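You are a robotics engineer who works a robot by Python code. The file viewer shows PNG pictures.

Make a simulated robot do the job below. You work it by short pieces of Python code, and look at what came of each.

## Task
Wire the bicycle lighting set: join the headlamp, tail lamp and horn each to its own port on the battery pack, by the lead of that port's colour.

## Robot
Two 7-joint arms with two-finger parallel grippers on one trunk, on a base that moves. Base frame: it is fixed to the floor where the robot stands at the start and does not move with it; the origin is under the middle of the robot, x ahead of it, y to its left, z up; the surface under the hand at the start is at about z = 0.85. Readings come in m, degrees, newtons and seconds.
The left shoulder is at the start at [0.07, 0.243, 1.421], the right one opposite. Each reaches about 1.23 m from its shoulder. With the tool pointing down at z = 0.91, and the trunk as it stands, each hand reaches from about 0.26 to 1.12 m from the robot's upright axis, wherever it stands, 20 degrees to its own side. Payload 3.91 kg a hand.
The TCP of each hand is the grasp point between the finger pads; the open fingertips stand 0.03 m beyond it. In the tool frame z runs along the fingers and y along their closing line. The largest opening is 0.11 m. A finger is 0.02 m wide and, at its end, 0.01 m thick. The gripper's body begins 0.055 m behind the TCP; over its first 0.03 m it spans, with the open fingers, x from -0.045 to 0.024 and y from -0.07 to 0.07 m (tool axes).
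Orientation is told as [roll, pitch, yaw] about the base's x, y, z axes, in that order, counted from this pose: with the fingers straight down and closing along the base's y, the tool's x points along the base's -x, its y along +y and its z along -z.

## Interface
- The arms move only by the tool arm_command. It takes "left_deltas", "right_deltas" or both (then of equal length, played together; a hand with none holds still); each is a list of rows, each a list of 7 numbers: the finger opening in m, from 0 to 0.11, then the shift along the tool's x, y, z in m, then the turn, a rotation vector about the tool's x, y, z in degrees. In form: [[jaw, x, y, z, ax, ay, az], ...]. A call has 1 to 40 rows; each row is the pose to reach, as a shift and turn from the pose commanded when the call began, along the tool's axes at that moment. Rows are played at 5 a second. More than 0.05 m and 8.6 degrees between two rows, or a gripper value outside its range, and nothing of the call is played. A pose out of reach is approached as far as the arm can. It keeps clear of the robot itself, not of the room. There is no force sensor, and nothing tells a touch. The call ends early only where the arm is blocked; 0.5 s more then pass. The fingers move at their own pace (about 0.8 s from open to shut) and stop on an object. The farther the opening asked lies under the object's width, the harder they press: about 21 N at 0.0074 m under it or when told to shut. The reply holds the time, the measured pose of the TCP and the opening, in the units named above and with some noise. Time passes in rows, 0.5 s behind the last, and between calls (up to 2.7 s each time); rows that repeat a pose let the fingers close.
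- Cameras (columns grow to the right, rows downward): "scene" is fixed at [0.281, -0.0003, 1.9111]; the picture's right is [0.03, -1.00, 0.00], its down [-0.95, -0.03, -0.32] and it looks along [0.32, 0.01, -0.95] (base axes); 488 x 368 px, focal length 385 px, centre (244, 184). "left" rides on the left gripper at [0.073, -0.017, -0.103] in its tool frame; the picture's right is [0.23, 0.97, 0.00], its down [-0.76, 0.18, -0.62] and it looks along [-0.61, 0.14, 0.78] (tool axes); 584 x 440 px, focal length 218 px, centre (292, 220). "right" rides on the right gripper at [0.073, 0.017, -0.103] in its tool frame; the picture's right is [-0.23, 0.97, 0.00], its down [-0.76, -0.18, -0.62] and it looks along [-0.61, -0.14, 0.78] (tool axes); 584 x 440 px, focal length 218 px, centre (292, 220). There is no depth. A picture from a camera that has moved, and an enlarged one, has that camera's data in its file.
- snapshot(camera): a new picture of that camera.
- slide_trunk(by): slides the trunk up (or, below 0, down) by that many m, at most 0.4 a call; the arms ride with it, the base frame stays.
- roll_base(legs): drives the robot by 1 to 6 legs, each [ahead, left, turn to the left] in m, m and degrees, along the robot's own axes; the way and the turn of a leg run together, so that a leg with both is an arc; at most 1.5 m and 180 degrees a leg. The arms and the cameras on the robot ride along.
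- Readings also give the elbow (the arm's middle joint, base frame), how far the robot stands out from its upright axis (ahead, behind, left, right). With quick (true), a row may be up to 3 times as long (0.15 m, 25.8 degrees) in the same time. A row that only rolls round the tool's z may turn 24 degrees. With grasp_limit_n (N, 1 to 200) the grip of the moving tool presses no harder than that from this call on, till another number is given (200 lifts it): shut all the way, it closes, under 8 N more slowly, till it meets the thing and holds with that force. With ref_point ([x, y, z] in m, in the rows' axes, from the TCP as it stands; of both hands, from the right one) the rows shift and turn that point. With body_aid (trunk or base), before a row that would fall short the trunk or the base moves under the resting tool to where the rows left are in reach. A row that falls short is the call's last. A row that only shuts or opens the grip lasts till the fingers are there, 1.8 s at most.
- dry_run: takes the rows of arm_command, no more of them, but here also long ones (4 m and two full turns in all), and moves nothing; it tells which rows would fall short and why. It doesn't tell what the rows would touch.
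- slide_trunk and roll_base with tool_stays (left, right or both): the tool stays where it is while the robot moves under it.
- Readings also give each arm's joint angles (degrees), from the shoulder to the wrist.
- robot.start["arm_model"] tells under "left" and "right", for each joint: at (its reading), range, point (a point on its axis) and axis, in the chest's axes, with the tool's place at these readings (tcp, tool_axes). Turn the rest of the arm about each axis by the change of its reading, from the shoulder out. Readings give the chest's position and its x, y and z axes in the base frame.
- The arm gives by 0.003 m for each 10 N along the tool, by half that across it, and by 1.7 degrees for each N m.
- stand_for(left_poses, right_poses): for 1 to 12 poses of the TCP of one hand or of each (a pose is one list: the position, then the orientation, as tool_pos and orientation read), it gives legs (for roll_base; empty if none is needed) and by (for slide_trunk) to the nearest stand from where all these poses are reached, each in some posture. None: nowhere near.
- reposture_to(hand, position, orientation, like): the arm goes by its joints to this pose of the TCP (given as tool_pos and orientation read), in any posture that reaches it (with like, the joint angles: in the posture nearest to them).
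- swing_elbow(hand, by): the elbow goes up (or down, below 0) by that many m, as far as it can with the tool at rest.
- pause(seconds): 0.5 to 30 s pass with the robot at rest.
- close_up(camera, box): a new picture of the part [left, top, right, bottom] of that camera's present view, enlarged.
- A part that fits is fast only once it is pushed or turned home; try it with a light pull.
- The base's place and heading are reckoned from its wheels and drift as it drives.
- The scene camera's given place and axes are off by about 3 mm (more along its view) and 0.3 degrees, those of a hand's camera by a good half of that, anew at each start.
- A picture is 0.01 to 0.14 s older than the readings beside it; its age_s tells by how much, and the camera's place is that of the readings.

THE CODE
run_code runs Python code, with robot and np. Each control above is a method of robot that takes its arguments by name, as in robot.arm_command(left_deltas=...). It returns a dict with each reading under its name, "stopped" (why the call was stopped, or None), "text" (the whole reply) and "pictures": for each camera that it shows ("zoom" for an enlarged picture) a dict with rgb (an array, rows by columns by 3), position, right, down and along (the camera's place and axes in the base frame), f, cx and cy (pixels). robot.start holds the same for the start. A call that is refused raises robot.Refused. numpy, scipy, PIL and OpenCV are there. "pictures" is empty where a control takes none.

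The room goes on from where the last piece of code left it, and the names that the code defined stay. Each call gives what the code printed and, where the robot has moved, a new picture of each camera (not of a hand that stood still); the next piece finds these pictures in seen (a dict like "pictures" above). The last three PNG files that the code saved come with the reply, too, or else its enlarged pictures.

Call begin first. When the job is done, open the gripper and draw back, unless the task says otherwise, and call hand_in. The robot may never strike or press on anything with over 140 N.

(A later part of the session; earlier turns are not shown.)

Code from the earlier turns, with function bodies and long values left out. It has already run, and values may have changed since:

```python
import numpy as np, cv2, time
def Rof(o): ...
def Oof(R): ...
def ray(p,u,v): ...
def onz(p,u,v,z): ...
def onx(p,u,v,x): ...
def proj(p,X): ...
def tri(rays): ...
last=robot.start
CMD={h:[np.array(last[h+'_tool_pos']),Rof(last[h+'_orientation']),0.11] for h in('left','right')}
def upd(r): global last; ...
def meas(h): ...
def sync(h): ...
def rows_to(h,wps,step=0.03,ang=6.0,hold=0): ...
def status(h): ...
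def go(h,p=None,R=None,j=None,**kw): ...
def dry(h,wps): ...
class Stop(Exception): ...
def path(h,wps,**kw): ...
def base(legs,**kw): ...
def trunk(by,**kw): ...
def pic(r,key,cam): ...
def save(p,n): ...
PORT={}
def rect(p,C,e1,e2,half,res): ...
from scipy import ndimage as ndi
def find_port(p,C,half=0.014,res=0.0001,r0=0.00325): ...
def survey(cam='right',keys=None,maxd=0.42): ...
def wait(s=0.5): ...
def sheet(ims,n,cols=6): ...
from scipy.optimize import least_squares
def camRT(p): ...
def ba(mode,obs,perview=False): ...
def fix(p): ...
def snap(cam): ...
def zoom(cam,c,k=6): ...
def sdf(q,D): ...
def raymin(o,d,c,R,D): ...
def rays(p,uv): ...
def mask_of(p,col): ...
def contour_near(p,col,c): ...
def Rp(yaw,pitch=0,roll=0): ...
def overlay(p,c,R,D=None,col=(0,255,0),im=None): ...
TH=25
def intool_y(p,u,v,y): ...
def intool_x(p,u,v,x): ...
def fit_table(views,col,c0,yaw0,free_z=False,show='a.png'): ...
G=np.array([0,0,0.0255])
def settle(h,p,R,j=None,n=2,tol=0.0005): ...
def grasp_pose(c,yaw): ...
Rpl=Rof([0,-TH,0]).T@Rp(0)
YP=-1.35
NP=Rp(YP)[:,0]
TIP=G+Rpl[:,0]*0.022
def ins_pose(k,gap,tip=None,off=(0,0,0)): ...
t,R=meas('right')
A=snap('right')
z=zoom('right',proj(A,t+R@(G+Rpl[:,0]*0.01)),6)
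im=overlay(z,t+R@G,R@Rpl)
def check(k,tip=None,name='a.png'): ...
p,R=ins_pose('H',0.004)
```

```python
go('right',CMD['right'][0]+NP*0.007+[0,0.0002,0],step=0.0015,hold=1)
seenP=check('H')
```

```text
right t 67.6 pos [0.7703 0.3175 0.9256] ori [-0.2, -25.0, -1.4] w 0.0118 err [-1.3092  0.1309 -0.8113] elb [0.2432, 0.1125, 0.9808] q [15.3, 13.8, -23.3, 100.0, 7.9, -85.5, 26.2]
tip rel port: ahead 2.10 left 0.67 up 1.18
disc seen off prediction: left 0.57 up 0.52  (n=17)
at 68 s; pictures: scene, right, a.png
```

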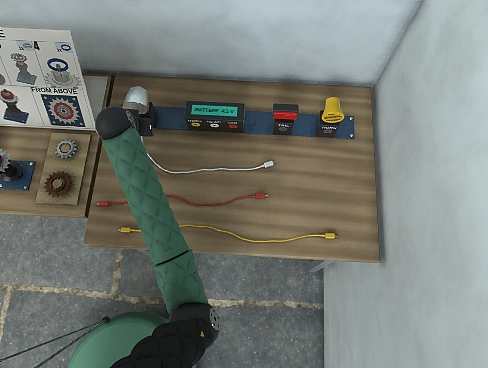

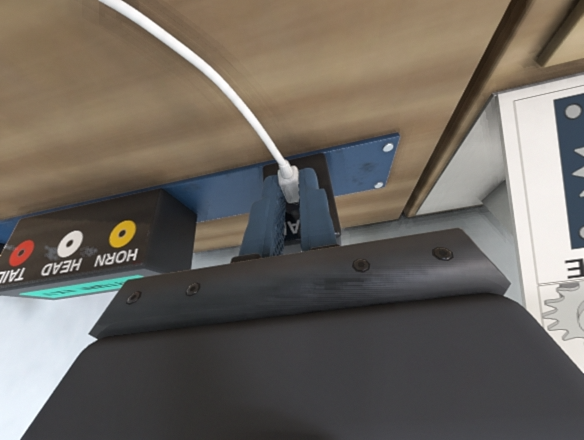

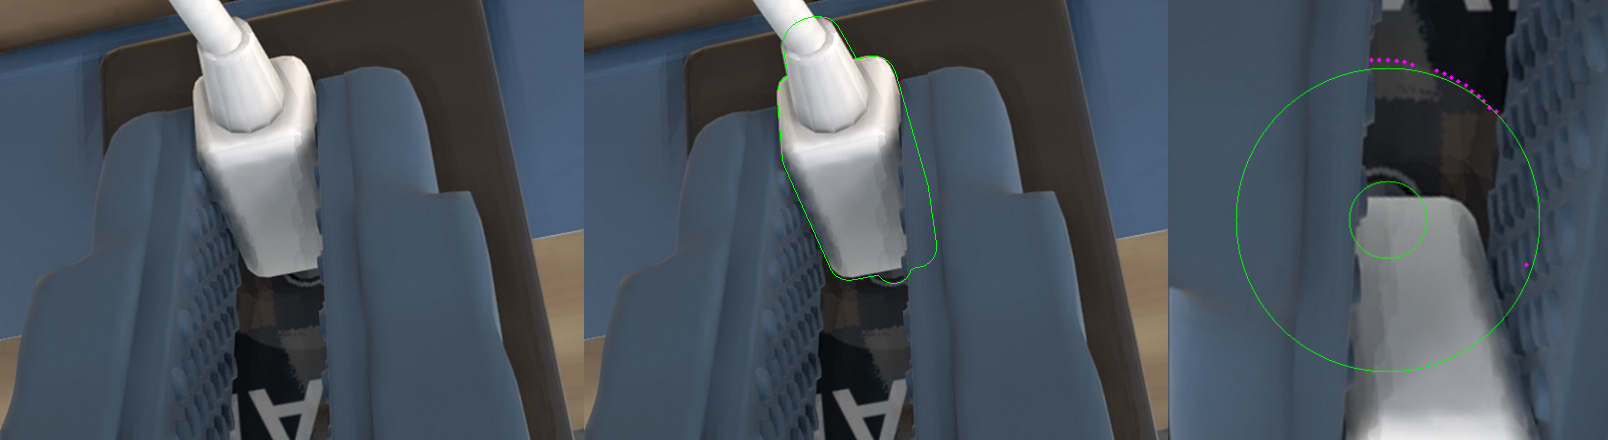

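```python
def tiprel(k,tip=None):
    tip=TIP if tip is None else tip
    t,R=meas('right'); a=Rp(YP).T@(t+R@tip-PORT[k])*1000
    b=Rp(YP).T@(CMD['right'][0]+CMD['right'][1]@tip-PORT[k])*1000
    print('  tip meas',a.round(2),'cmd',b.round(2),last['right_orientation'],last['right_gripper_width']); return a,b
tiprel('H')
go('right',CMD['right'][0]+NP*0.003+[0,0,-0.0005],step=0.0015,hold=1,quiet=True); tiprel('H')
go('right',CMD['right'][0]+NP*0.003,step=0.0015,hold=1,quiet=True); tiprel('H')
seenP=check('H')
```

```text
tip meas [2.1  0.67 1.18] cmd [3.37 0.56 1.93] [-0.2, -25.0, -1.4] 0.0118
  tip meas [ 3.42 -0.06  1.18] cmd [6.37 0.56 1.43] [-0.3, -25.0, -1.4] 0.0118
  tip meas [6.85 1.02 2.12] cmd [9.37 0.56 1.43] [-0.3, -24.9, -1.4] 0.0118
tip rel port: ahead 6.85 left 1.02 up 2.12
disc seen off prediction: left 0.93 up 1.31  (n=13)
at 69 s; pictures: scene, right, a.png
```

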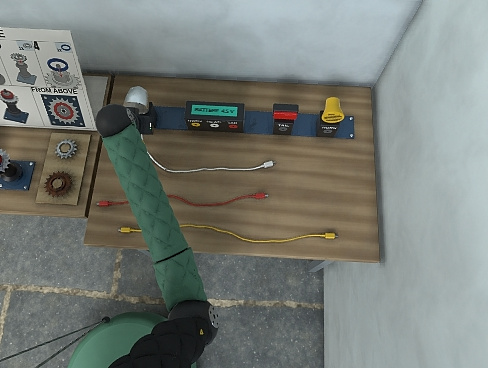

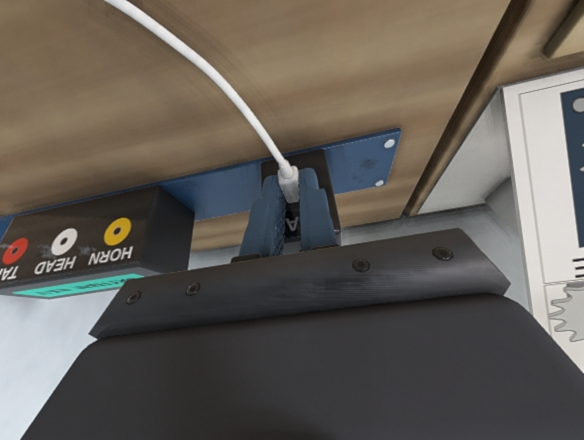

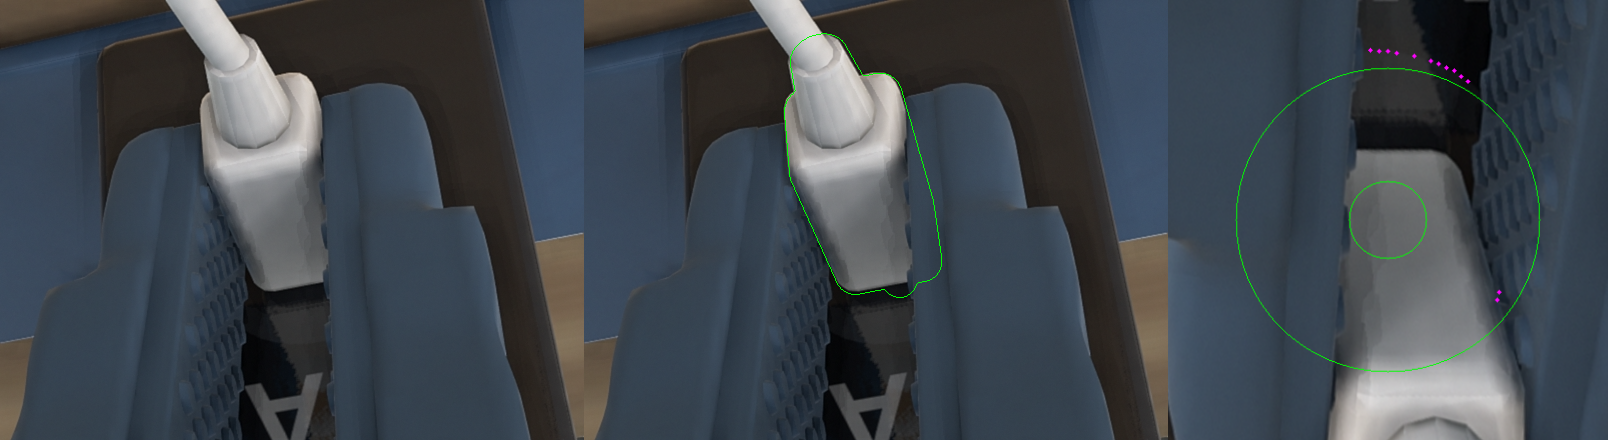

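```python
def truepos(ks,verbose=False):
    Q=snap('right'); A=np.eye(3)/0.6**2*0.05**2; b=np.zeros(3); n=0
    for k in ks:
        d=PORT[k]-Q['position']
        if d@Q['along']<0.02: continue
        c=proj(Q,PORT[k])
        if not(8<c[0]<576 and 8<c[1]<432): continue
        z=zoom('right',c,6); uv,info=find_port(z,PORT[k])
        if not(info['rms']<0.9 and info['score']>0.3 and 2.8<info['r']<3.7): continue
        o,d=ray(z,*uv); Pm=np.eye(3)-np.outer(d,d); A+=Pm; b+=Pm@(PORT[k]-o); n+=1
    return np.linalg.solve(A,b),n
def tiptrue(k,ks,tip=None):
    tip=TIP if tip is None else tip
    dt,n=truepos(ks); t,R=meas('right'); M=Rp(YP).T
    a=M@(t+dt+R@tip-PORT[k])*1000; b=M@(CMD['right'][0]+CMD['right'][1]@tip-PORT[k])*1000
    print('  tip true',a.round(2),'(n=%d)'%n,'read',(M@(t+R@tip-PORT[k])*1000).round(2),'cmd',b.round(2),last['right_orientation']); return a,b
ks=['bY','bW','bR']
tiptrue('H',ks)
for i in range(2):
    go('right',CMD['right'][0]+NP*0.002+[0,0,-0.0002],step=0.001,hold=1,quiet=True); tiptrue('H',ks)
seenP=check('H')
```

```text
tip true [ 6.29 -0.19  0.89] (n=3) read [6.85 1.02 2.12] cmd [9.37 0.56 1.43] [-0.3, -24.9, -1.4]
  tip true [ 7.84 -0.23  0.81] (n=3) read [7.25 0.43 1.25] cmd [11.37  0.56  1.23] [-0.3, -24.6, -1.4]
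  tip true [ 8.05 -0.21  0.86] (n=3) read [7.28 0.48 1.22] cmd [13.37  0.56  1.03] [-0.3, -24.2, -1.5]
tip rel port: ahead 7.28 left 0.48 up 1.22
disc seen off prediction: left 0.06 up -0.15  (n=9)
at 71 s; pictures: scene, a.png
```

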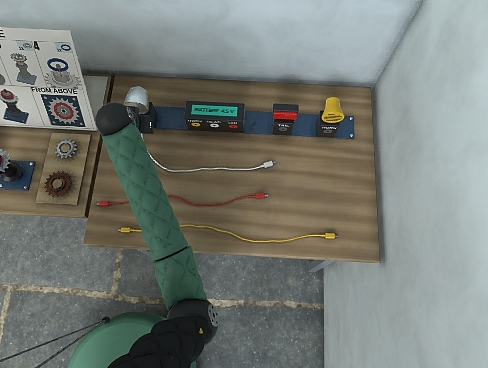

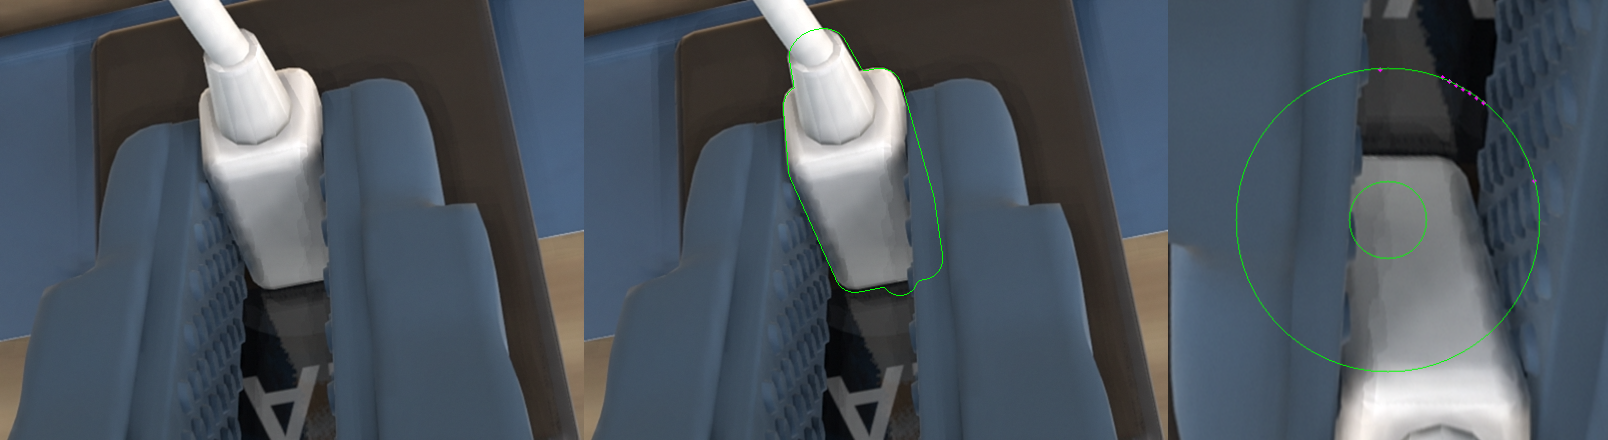

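```python
go('right',CMD['right'][0]+NP*0.0015,step=0.001,hold=1,quiet=True); tiptrue('H',ks)
for d in (-0.0035,-0.003,-0.0015,-0.0015):
    go('right',CMD['right'][0]+NP*d,step=0.0015,hold=1,quiet=True); tiptrue('H',ks)
seenP=check('H')
```

```text
OFF t: 71.9
left_tool_pos: [0.5531, 0.7956, 1.2306]
left_orientation: [-0.1, 0.1, -0.1]
left_gripper_width: 0.11
left_joint angles: [51.0, 67.3, -53.3, 132.7, 79.3, -99.4, 59.8]
left_elbow: [0.2692, 1.2003, 1.3494]
right_tool_pos: [0.776, 0.3173, 0.9262]
right_orientation: [-0.3, -24.1, -1.5]
right_gripper_width: 0.0118
right_joint angles: [16.4, 13.4, -23.2, 98.5, 8.4, -86.2, 25.9]
right_elbow: [0.2529, 0.1195, 0.982]
right joints allow a turn about the tool's z of: [70.0, -280.0]
trunk travel left (down, up): [-0.926, 0.014]
robot x, y, heading: [0.0041, 0.4747, -0.2]
stands out: [0.799, 0.27, 0.825, 0.436]
chest position: [0.0069, 0.4758, 1.4806]
chest axes: [[1.0, -0.001, -0.0043], [0.001, 1.0, -0.0025], [0.0043, 0.0025, 1.0]]
  tip true [ 8.21 -0.22  0.87] (n=3) read [7.44 0.48 1.27] cmd [14.87  0.56  1.03] [-0.3, -24.1, -1.5]
  tip true [ 8.45 -0.47  0.51] (n=3) read [7.36 0.52 1.34] cmd [11.37  0.56  1.03] [-0.4, -24.4, -1.5]
  tip true [ 8.44 -0.43  0.67] (n=3) read [7.32 0.47 1.36] cmd [8.37 0.56 1.03] [-0.3, -24.8, -1.5]
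  tip true [ 8.28 -0.33  0.92] (n=3) read [7.23 0.53 1.35] cmd [6.87 0.56 1.03] [-0.2, -25.3, -1.5]
  tip true [7.51 0.02 0.89] (n=3) read [7.17 0.54 1.31] cmd [5.37 0.56 1.03] [-0.2, -25.4, -1.3]
tip rel port: ahead 7.17 left 0.54 up 1.31
disc seen off prediction: left 0.10 up -0.09  (n=11)
at 75 s; pictures: scene, a.png
```

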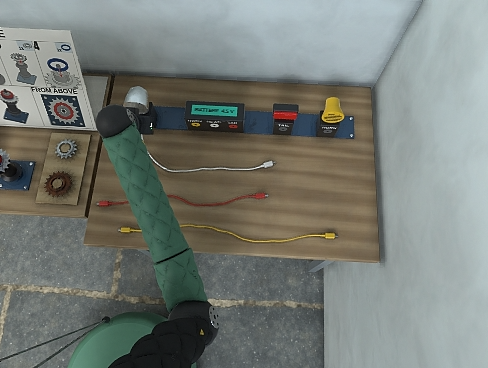

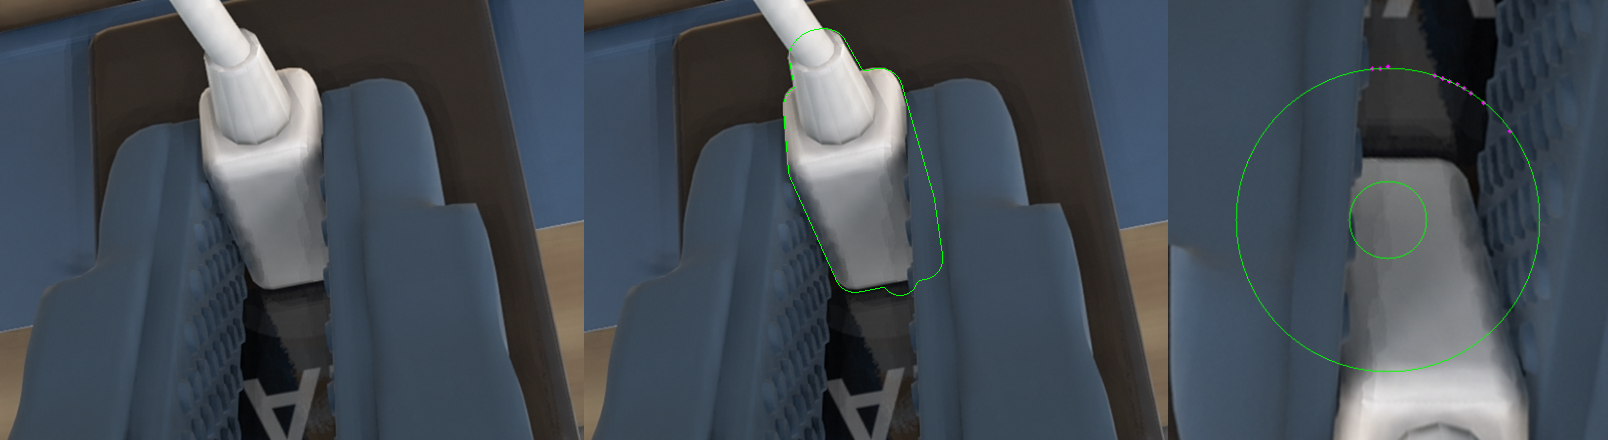

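```python
go('right',CMD['right'][0]+NP*0.0075,step=0.0015,hold=1,quiet=True); tiptrue('H',ks)
go('right',CMD['right'][0]-NP*0.004,step=0.0015,hold=1,quiet=True); tiptrue('H',ks)
go('right',j=0.035,hold=2)
R=CMD['right'][1]
go('right',CMD['right'][0]-R[:,2]*0.05,step=0.01)
go('right',[0.73,0.26,0.97],Rof([0,-15,45]),0.09,hold=2)
A=snap('right'); z=zoom('right',proj(A,PORT['H']-NP*0.01),6)
save(np.hstack([z['rgb'],overlay(z,PORT['H']-NP*0.013,Rp(YP))]),'a.png')
```

```text
tip true [7.33 0.5  1.82] (n=3) read [7.31 0.61 1.29] cmd [12.87  0.56  1.03] [0.0, -24.5, -1.4]
  tip true [ 8.21 -0.26  0.95] (n=3) read [7.36 0.53 1.32] cmd [8.87 0.56 1.03] [-0.2, -24.9, -1.5]
right t 77.9 pos [0.7764 0.317  0.9247] ori [-0.3, -24.8, -1.5] w 0.0351 err [-0.7077 -0.2395 -0.8113] elb [0.2468, 0.1176, 0.9785] q [15.9, 13.5, -23.2, 99.1, 7.9, -85.4, 26.0]
right t 79.4 pos [0.755  0.317  0.9708] ori [-0.3, -24.9, -1.5] w 0.0351 err [-1.0678 -0.9294 -0.0638] elb [0.2427, 0.112, 0.9795] q [15.5, 14.0, -22.7, 105.3, 8.3, -91.0, 26.5]
right t 81.4 pos [0.7291 0.26   0.9678] ori [0.2, -15.1, 44.9] w 0.0902 err [-0.9  0.  -2.2] elb [0.2606, -0.0095, 1.0321] q [19.1, 27.7, -25.9, 104.4, 38.2, -92.8, -13.3]
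at 81 s; pictures: scene, right, a.png
```

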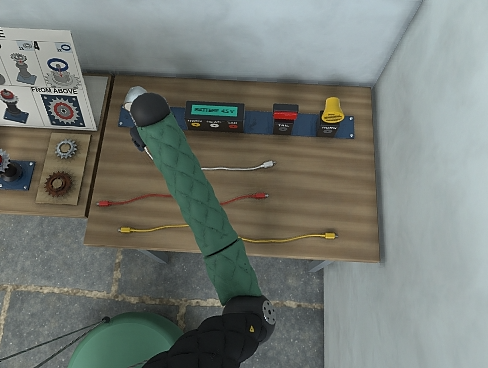

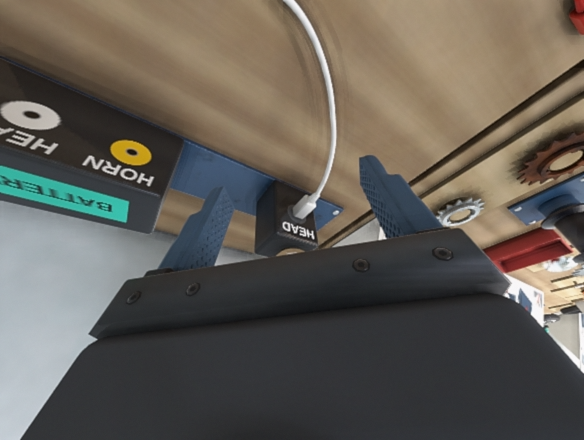

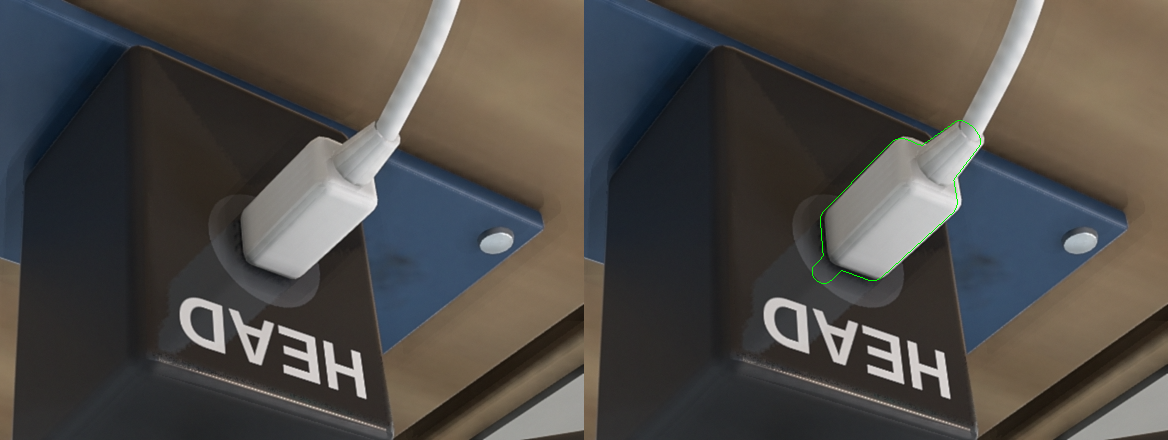

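```python
go('right',[0.68,0.12,0.97],Rof([0,-25,0]),0.04)
Sx=snap('scene'); z=zoom('scene',(265,178),5); save(z,'b.png'); zs=z
c=onz(Sx,269,164,0.8605); print(c)
go('right',[0.685,-0.045,0.935],Rof([0,-25,-70]),0.04,hold=2)
A=snap('right'); z=zoom('right',proj(A,c),4); save(z,'a.png')
```

```text
right t 83.5 pos [0.6793 0.1185 0.9687] ori [0.0, -25.2, -0.1] w 0.0401 err [-0.7 -1.5 -1.3] elb [0.1338, -0.0255, 1.0057] q [3.1, 28.5, -8.7, 113.8, 22.4, -85.5, 18.4]
[ 0.6983 -0.0596  0.8605]
right t 86.3 pos [ 0.6848 -0.0465  0.9332] ori [0.0, -24.7, -70.0] w 0.0401 err [-0.2 -1.5 -1.8] elb [0.1698, 0.0671, 0.9735] q [7.1, 16.9, 6.9, 101.3, -6.0, -98.5, 60.9]
at 86 s; pictures: scene, right, b.png, a.png
```

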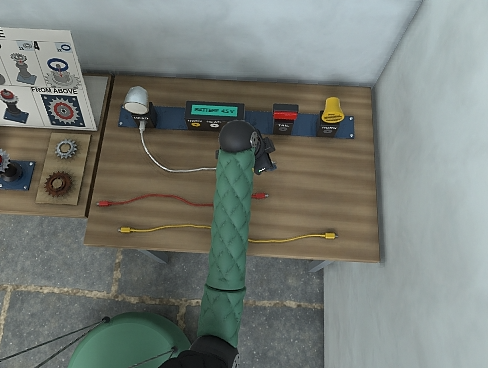

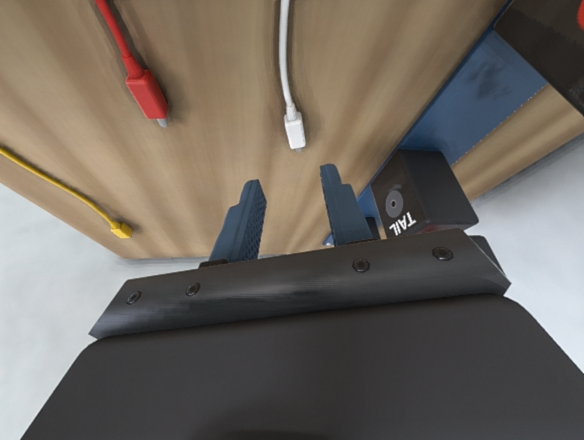

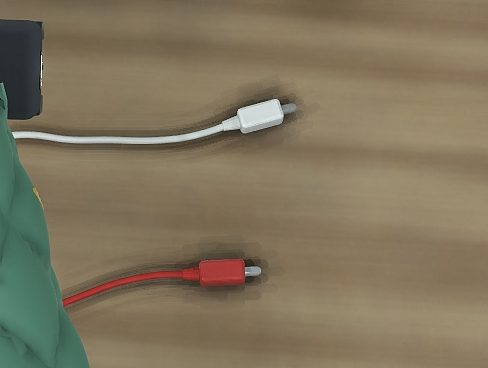

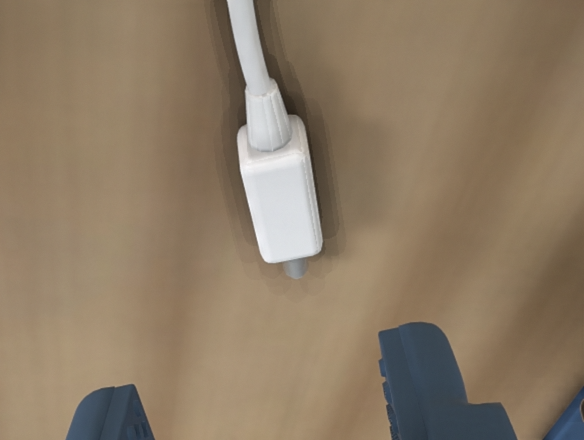

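```python
z=zoom('right',proj(A,c),5)
c,yaw=fit_table([z],'W',c,-74)
```

```text
plug [ 0.6953 -0.0534  0.8604] yaw -72.3 roll -0.5 rms 0.17 n 175
at 86 s; pictures: a.png
```

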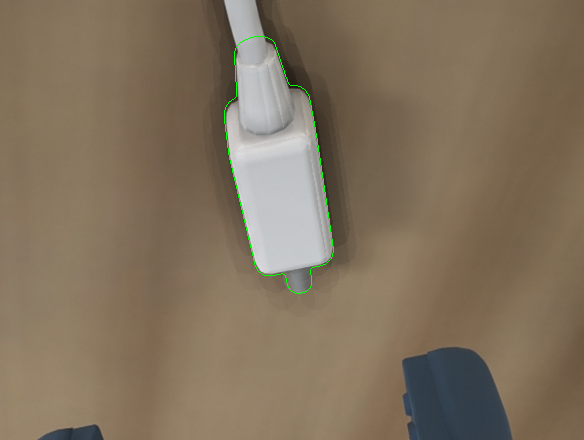

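```python
def pick(c,yaw,lift=0.045):
    pg,Rg=grasp_pose(c,yaw)
    go('right',pg+[0,0,0.025],Rg,0.035,step=0.015,quiet=True)
    go('right',pg+[0,0,0.006],Rg,0.035,step=0.008,hold=2,quiet=True)
    settle('right',pg+[0,0,0.003],Rg,n=1)
    e=pg-meas('right')[0]
    go('right',CMD['right'][0]+[0,0,e[2]+0.0003],hold=1)
    print('grasp err',(meas('right')[0]-pg)*1000)
    go('right',j=0.0,hold=2)
    t,R=meas('right'); z0=zoom('right',proj(snap('right'),t+R@G),6)
    go('right',CMD['right'][0]+[0,0,lift],step=0.012,hold=1)
    t,R=meas('right'); z=zoom('right',proj(snap('right'),t+R@G),6)
    save(np.hstack([z0['rgb'],z['rgb'],overlay(z,t+R@G,R@Rpl)]),'a.png')
    return z
zg=pick(c,yaw)
```

```text
settled [ 0.6922 -0.0439  0.8872] e [-0.162   0.7543 -0.5892] [-0.3, -24.7, -72.3]
right t 89.4 pos [ 0.6929 -0.0433  0.883 ] ori [-0.3, -24.7, -72.3] w 0.0347 err [ 0.5239 -0.7087 -2.9325] elb [0.1724, 0.0834, 0.9705] q [7.3, 15.2, 6.5, 95.9, -8.2, -94.2, 63.7]
grasp err [ 0.862  -0.1543 -0.6108]
right t 90.6 pos [ 0.693  -0.0434  0.8832] ori [-0.4, -24.8, -72.1] w 0.0118 err [ 0.6239 -0.8087 -2.7325] elb [0.1714, 0.0826, 0.97] q [7.3, 15.2, 6.5, 95.9, -8.3, -94.2, 63.6]
right t 91.8 pos [ 0.6918 -0.0437  0.9292] ori [-0.4, -24.8, -72.1] w 0.0118 err [-0.5761 -1.1087 -1.7325] elb [0.1818, 0.0751, 0.9732] q [8.2, 16.2, 6.7, 99.7, -7.5, -99.0, 62.6]
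at 92 s; pictures: scene, right, a.png
```

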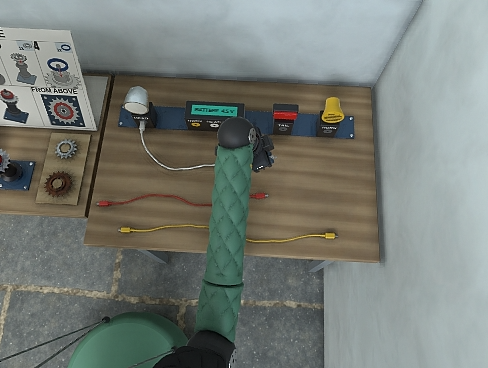

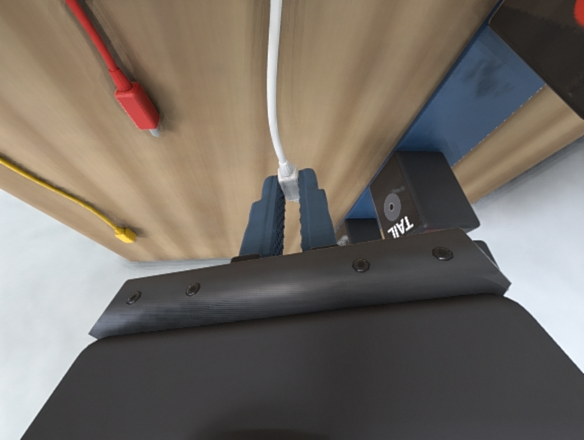

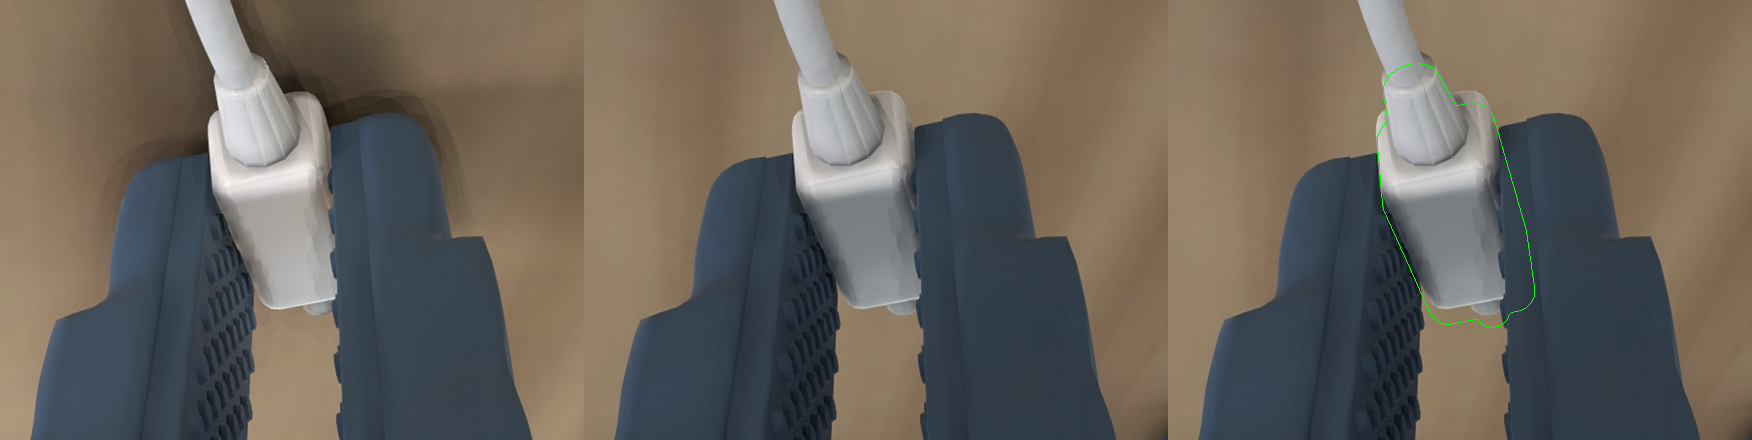

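```python
sync('left')
dry('left',[([0.60,0.62,1.15],Rof([0,-15,-60]),None),([0.66,0.50,1.04],Rof([0,-25,-85]),None)])
go('left',[0.60,0.62,1.15],Rof([0,-15,-60]))
go('right',[0.70,0.06,0.93],Rof([0,-TH,-30]),step=0.015,ang=5)
```

```text
every row is in reach
left t 95.3 pos [0.5995 0.6195 1.1499] ori [0.0, -15.1, -59.8] w 0.11 err [-0.5 -0.5 -0.1] elb [0.3662, 1.1086, 1.257] q [49.9, 50.7, -62.1, 128.8, 64.8, -86.1, 9.8]
right t 97.7 pos [0.6995 0.0587 0.9289] ori [0.2, -25.1, -30.2] w 0.0118 err [-0.5 -1.3 -1.1] elb [0.14, 0.0305, 0.9812] q [4.0, 21.6, -3.5, 106.7, 7.2, -87.8, 37.7]
at 98 s; pictures: scene, right, left
```

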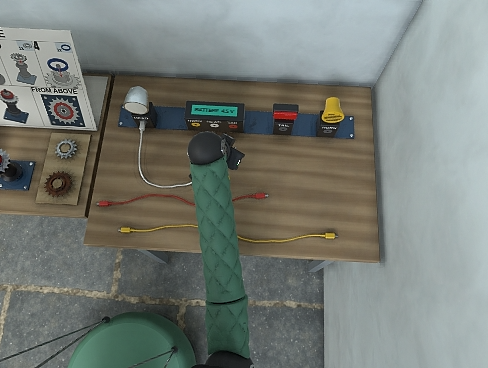

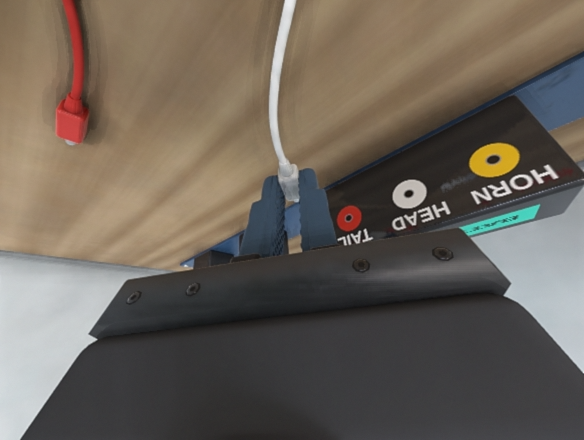

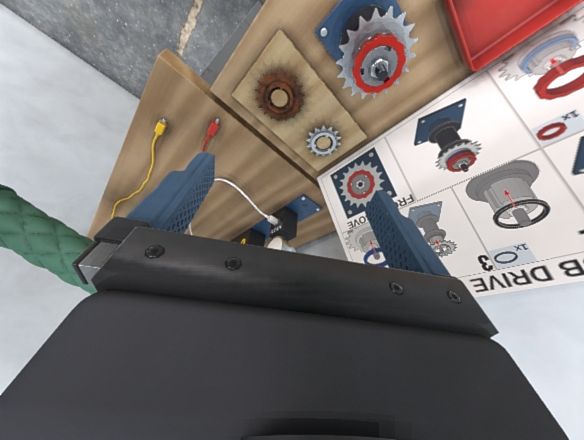

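```python
p,R=ins_pose('bW',0.025)
go('right',p,R,step=0.015,ang=5,hold=2)
go('left',[0.66,0.48,1.08],Rof([0,-35,-80]))
go('left',[0.68,0.40,1.0],Rof([0,-40,-82]),hold=3)
t,R=meas('right'); B=snap('left'); zl=zoom('left',proj(B,t+R@G),6)
save(np.hstack([zl['rgb'],overlay(zl,t+R@G,R@Rpl)]),'a.png')
```

```text
right t 100.2 pos [0.7398 0.107  0.9224] ori [0.2, -25.0, -1.6] w 0.0118 err [ 1.5173 -1.2489 -1.3872] elb [0.1731, -0.0043, 1.0027] q [7.8, 26.2, -10.3, 103.2, 21.0, -80.4, 16.6]
left t 102.4 pos [0.6609 0.4787 1.0823] ori [-0.2, -34.9, -79.6] w 0.11 err [ 0.9 -1.3  2.3] elb [0.3988, 1.0243, 1.1845] q [45.7, 38.7, -63.9, 114.9, 66.4, -65.2, -15.6]
left t 103.9 pos [0.6785 0.3988 1.0015] ori [0.1, -39.8, -82.0] w 0.11 err [-1.5 -1.2  1.5] elb [0.407, 0.9575, 1.1333] q [42.1, 30.2, -66.4, 104.6, 63.3, -57.4, -21.6]
at 104 s; pictures: scene, right, left, a.png
```

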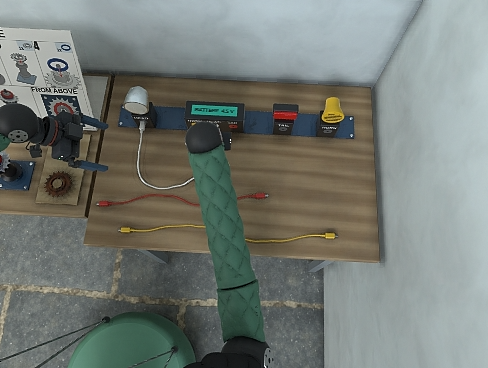

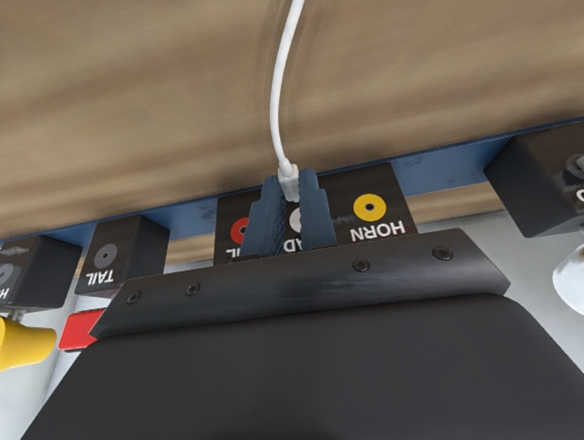

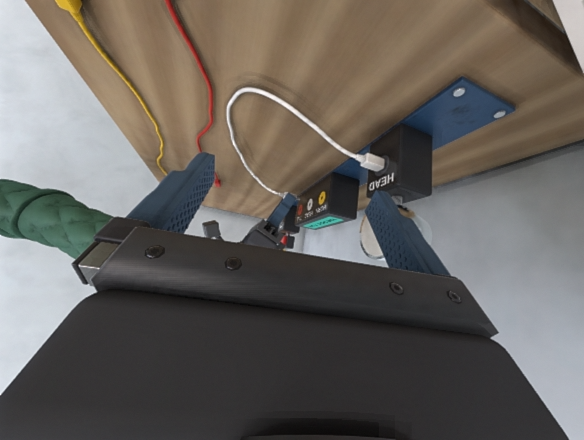

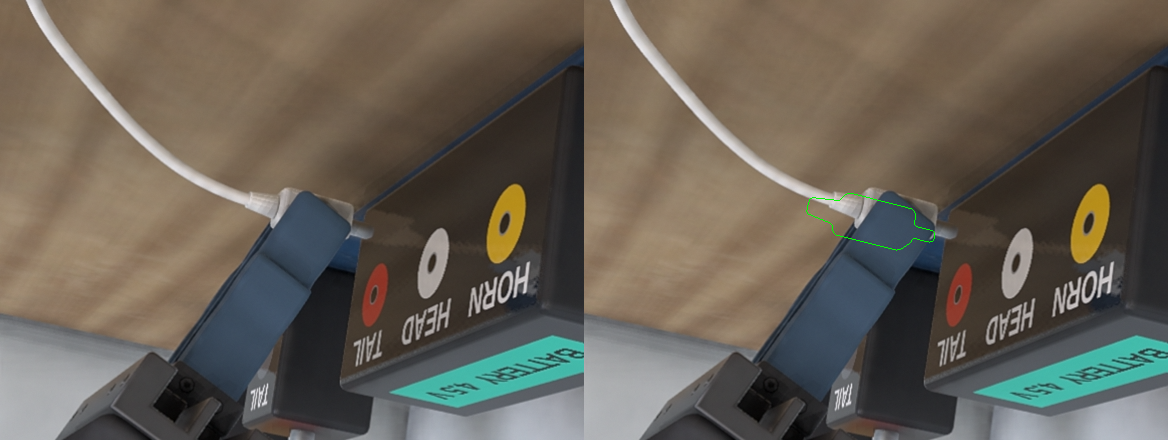

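```python
LSH=np.array([0.,0.])
for k,uv in dict(bY=(505,223),bW=(432,263),bR=(375,294)).items(): print(k,np.array(uv)-proj(zl,PORT[k]))
LSH=np.array([432,263])-proj(zl,PORT['bW'])
def hole_px(z,k,rad=12):
    u=proj(z,PORT[k]); g=cv2.GaussianBlur(z['rgb'],(0,0),0.7).astype('f4').max(2)
    return u
def side(k,refs,name='b.png',gp=None,Rq=None,dx=-0.018):
    global LSH
    gp=G if gp is None else gp; Rq=Rpl if Rq is None else Rq
    B=snap('left'); z=zoom('left',proj(B,PORT[k]+NP*dx)+LSH/6,6); z['cx']+=LSH[0]; z['cy']+=LSH[1]
    ds=[]
    for r_ in refs:
        uv,info=find_port(z,PORT[r_]); print('  ref',r_,(uv-proj(z,PORT[r_])).round(1),'rms %.2f r %.2f'%(info['rms'],info['r']))
        if info['rms']<2.5 and 2.5<info['r']<4: ds.append(uv-proj(z,PORT[r_]))
    if ds:
        d=np.mean(ds,0); z['cx']+=d[0]; z['cy']+=d[1]; LSH=LSH+d
    res=0.0001; C=PORT[k]+NP*dx; im=rect(z,C,NP,[0,0,-1],0.04,res)[200:600]
    t,R=meas('right'); vis=im.copy()
    def px(X): return (int(round(400+(X-C)@NP/res)),int(round(200-(X-C)[2]/res)))
    cv2.line(vis,px(PORT[k]-NP*0.06),px(PORT[k]),(0,255,255),1); cv2.line(vis,px(PORT[k]+[0,0,.0032]),px(PORT[k]-[0,0,.0032]),(0,255,255),1)
    c=t+R@gp; Q=R@Rq
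    for poly in ([(-.013,-.0065),(.013,-.0065),(.013,.0065),(-.013,.0065)],[(.013,-.0022),(.022,-.0022),(.022,.0022),(.013,.0022)],[(-.013,.0043),(-.023,.0029),(-.023,-.0029),(-.013,-.0043)]):
        cv2.polylines(vis,[np.array([px(c+Q@np.array([a,0,b])) for a,b in poly])],True,(0,255,0),1)
    save(np.hstack([im,vis]),name); return z
zl2=side('bW',['bY','bW','bR'],dx=-0.035)
tiptrue('bW',['bY','T','H','N'])
```

```text
bY [18.7084 -1.1064]
bW [15.9348 -0.1087]
bR [15.0605 -0.3034]
  ref bY [ 2.3 -0.7] rms 0.83 r 3.32
  ref bW [-0.3 -0. ] rms 1.60 r 3.45
  ref bR [-2.1  0.4] rms 0.95 r 3.27
  tip true [-24.67  -0.33  -2.61] (n=2) read [-24.61  -1.36  -3.73] cmd [-25.  -0.   0.] [0.3, -25.1, -1.7]
at 104 s; pictures: b.png
```

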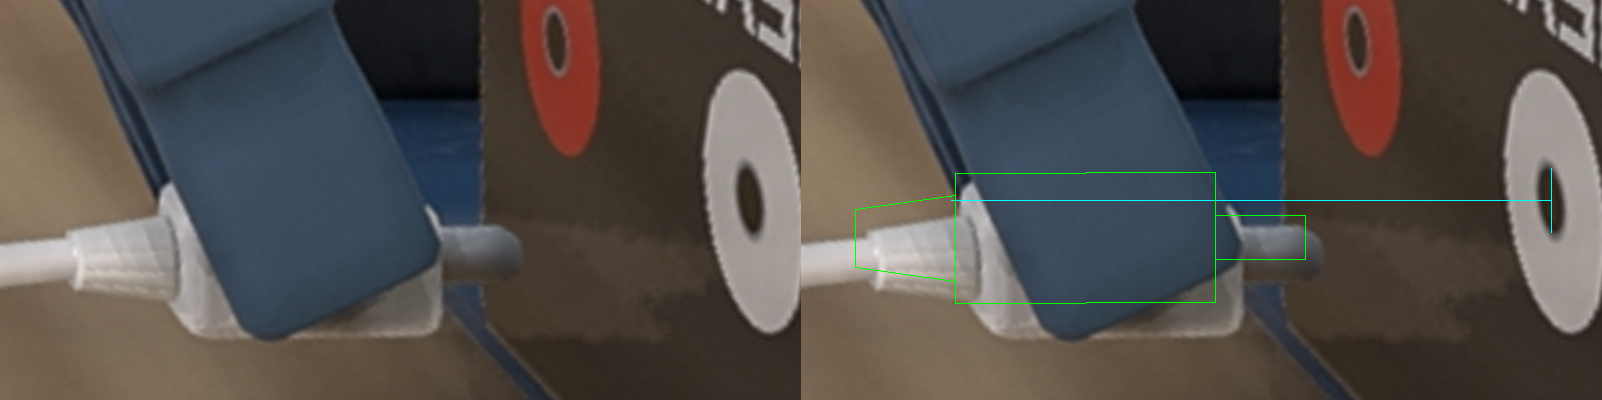

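```python
go('right',CMD['right'][0]+NP*0.019+[0,0.0003,0.005],step=0.006,hold=3)
zl2=side('bW',['bY','bR'],dx=-0.02)
tiptrue('bW',['bY','bR','T','H','N'])
seenP=check('bW')
```

```text
right t 106.0 pos [0.7567 0.1084 0.9262] ori [0.2, -25.0, -1.7] w 0.0118 err [-0.5774  0.2987 -2.5872] elb [0.1891, -0.0001, 1.0073] q [9.9, 25.8, -10.8, 101.5, 21.1, -80.8, 16.3]
  ref bY [ 1.9 -0.8] rms 0.71 r 3.34
  ref bR [-2.6  1.5] rms 3.74 r 2.89
  tip true [-6.46  0.24  2.17] (n=3) read [-6.59  0.51  2.41] cmd [-6.01  0.3   5.  ] [0.2, -25.0, -1.7]
tip rel port: ahead -6.59 left 0.51 up 2.41
disc seen off prediction: left 0.37 up 0.32  (n=24)
at 106 s; pictures: scene, right, b.png, a.png
```

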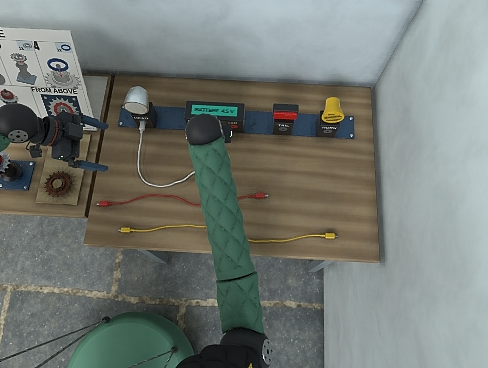

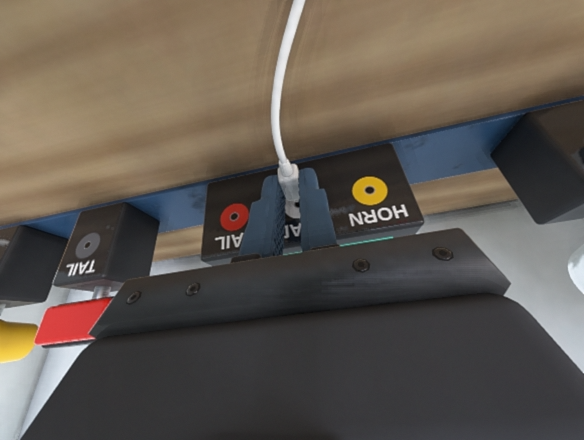

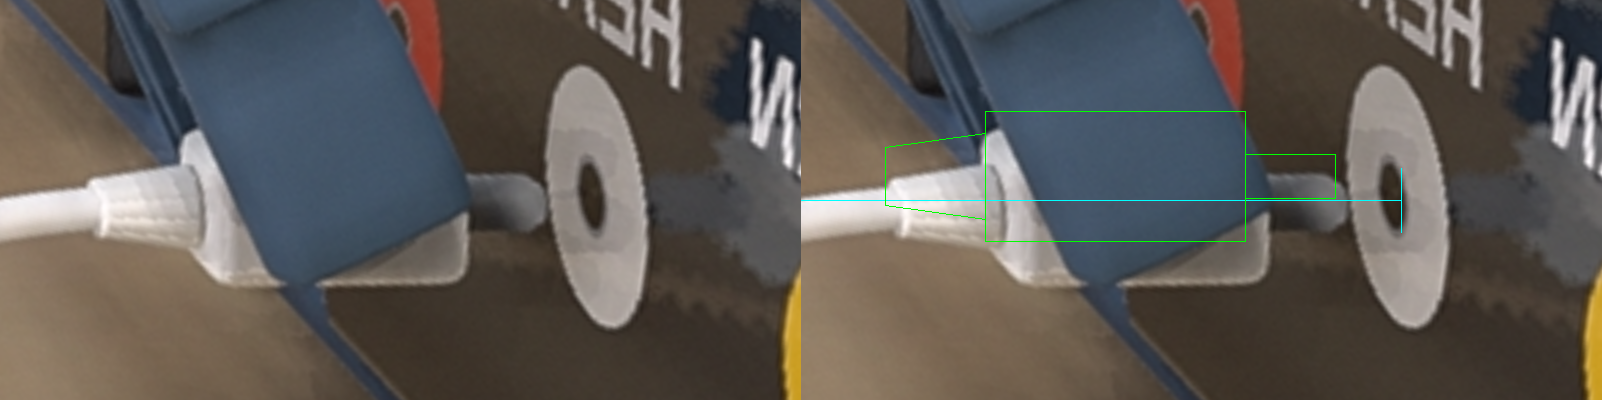

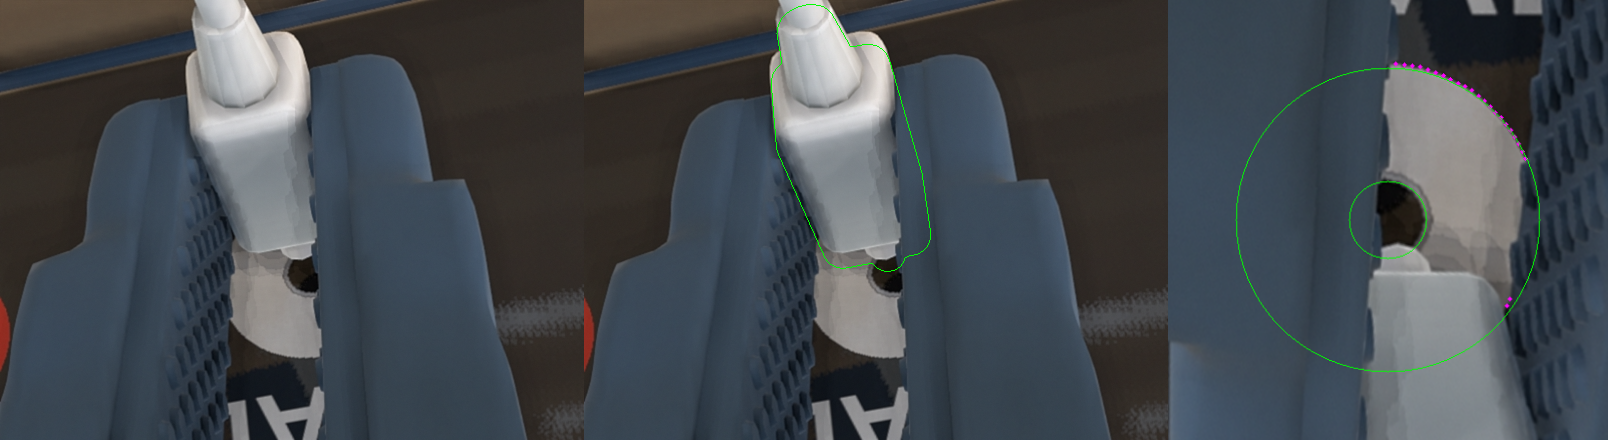

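```python
ks=['bY','bR','T']
go('right',CMD['right'][0]+NP*0.003+[0,0.0002,0.0004],step=0.0015,hold=1,quiet=True); tiptrue('bW',ks)
go('right',CMD['right'][0]+NP*0.005,step=0.0015,hold=1,quiet=True); tiptrue('bW',ks)
zl2=side('bW',['bY'],dx=-0.02)
seenP=check('bW')
```

```text
tip true [-3.72  0.93  3.55] (n=3) read [-2.59  0.5   3.41] cmd [-3.01  0.5   5.4 ] [0.2, -25.0, -1.7]
  tip true [0.43 0.55 3.25] (n=3) read [1.28 0.15 2.46] cmd [1.99 0.5  5.4 ] [0.3, -24.9, -1.7]
  ref bY [ 0.4 -0.1] rms 1.00 r 3.38
tip rel port: ahead 1.28 left 0.15 up 2.46
disc seen off prediction: left -0.23 up -0.03  (n=20)
at 108 s; pictures: scene, right, b.png, a.png
```

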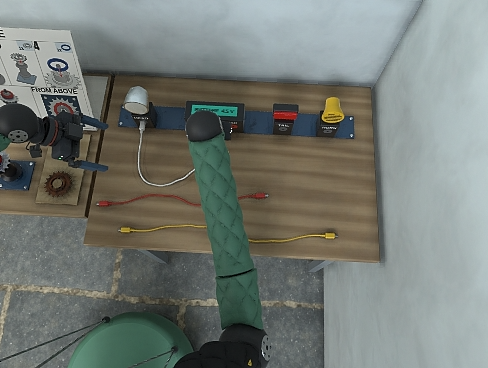

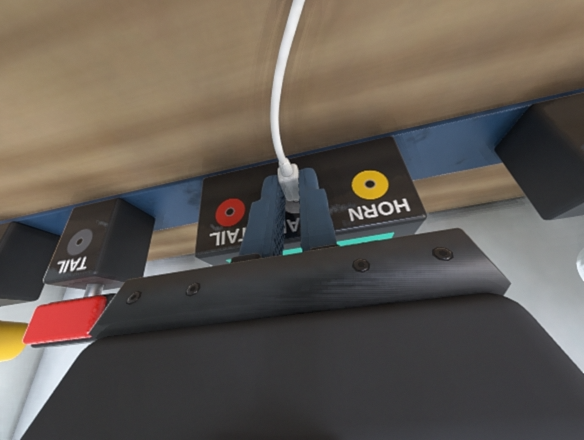

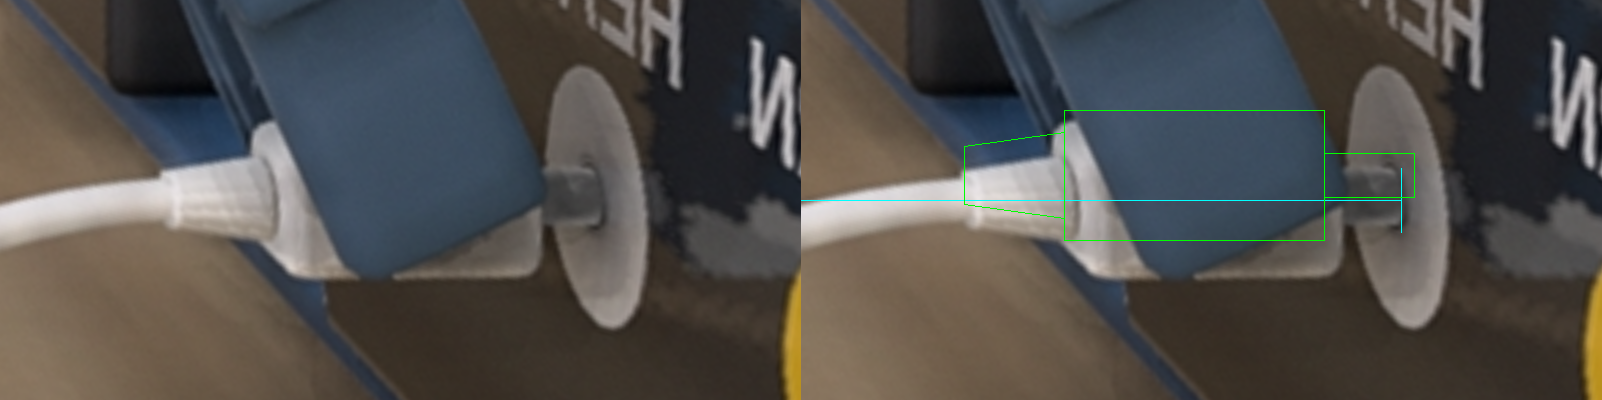

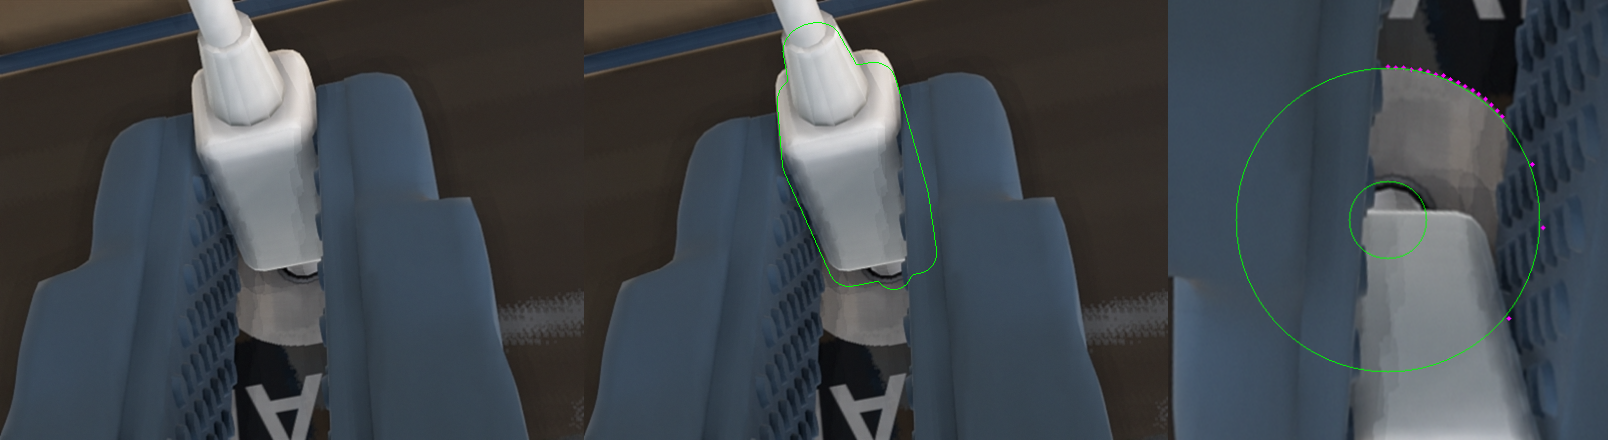

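```python
for d in (0.004,0.003,0.002,0.002):
    go('right',CMD['right'][0]+NP*d,step=0.0015,hold=1,quiet=True); tiptrue('bW',ks)
zl2=side('bW',['bY'],dx=-0.02)
```

```text
tip true [2.89 0.54 3.08] (n=3) read [ 4.73 -0.52  4.33] cmd [5.99 0.5  5.4 ] [0.2, -24.5, -1.7]
  tip true [5.35 0.52 3.15] (n=3) read [5.72 0.16 2.73] cmd [8.99 0.5  5.4 ] [0.2, -24.5, -1.6]
  tip true [7.36 0.52 3.09] (n=3) read [ 8.03 -0.44  2.53] cmd [10.99  0.5   5.4 ] [0.2, -24.5, -1.7]
  tip true [7.66 0.48 3.31] (n=3) read [ 8.49 -0.41  2.57] cmd [12.99  0.5   5.4 ] [0.3, -24.4, -1.6]
  ref bY [-0.1  0.2] rms 0.93 r 3.38
at 111 s; pictures: scene, right, b.png
```

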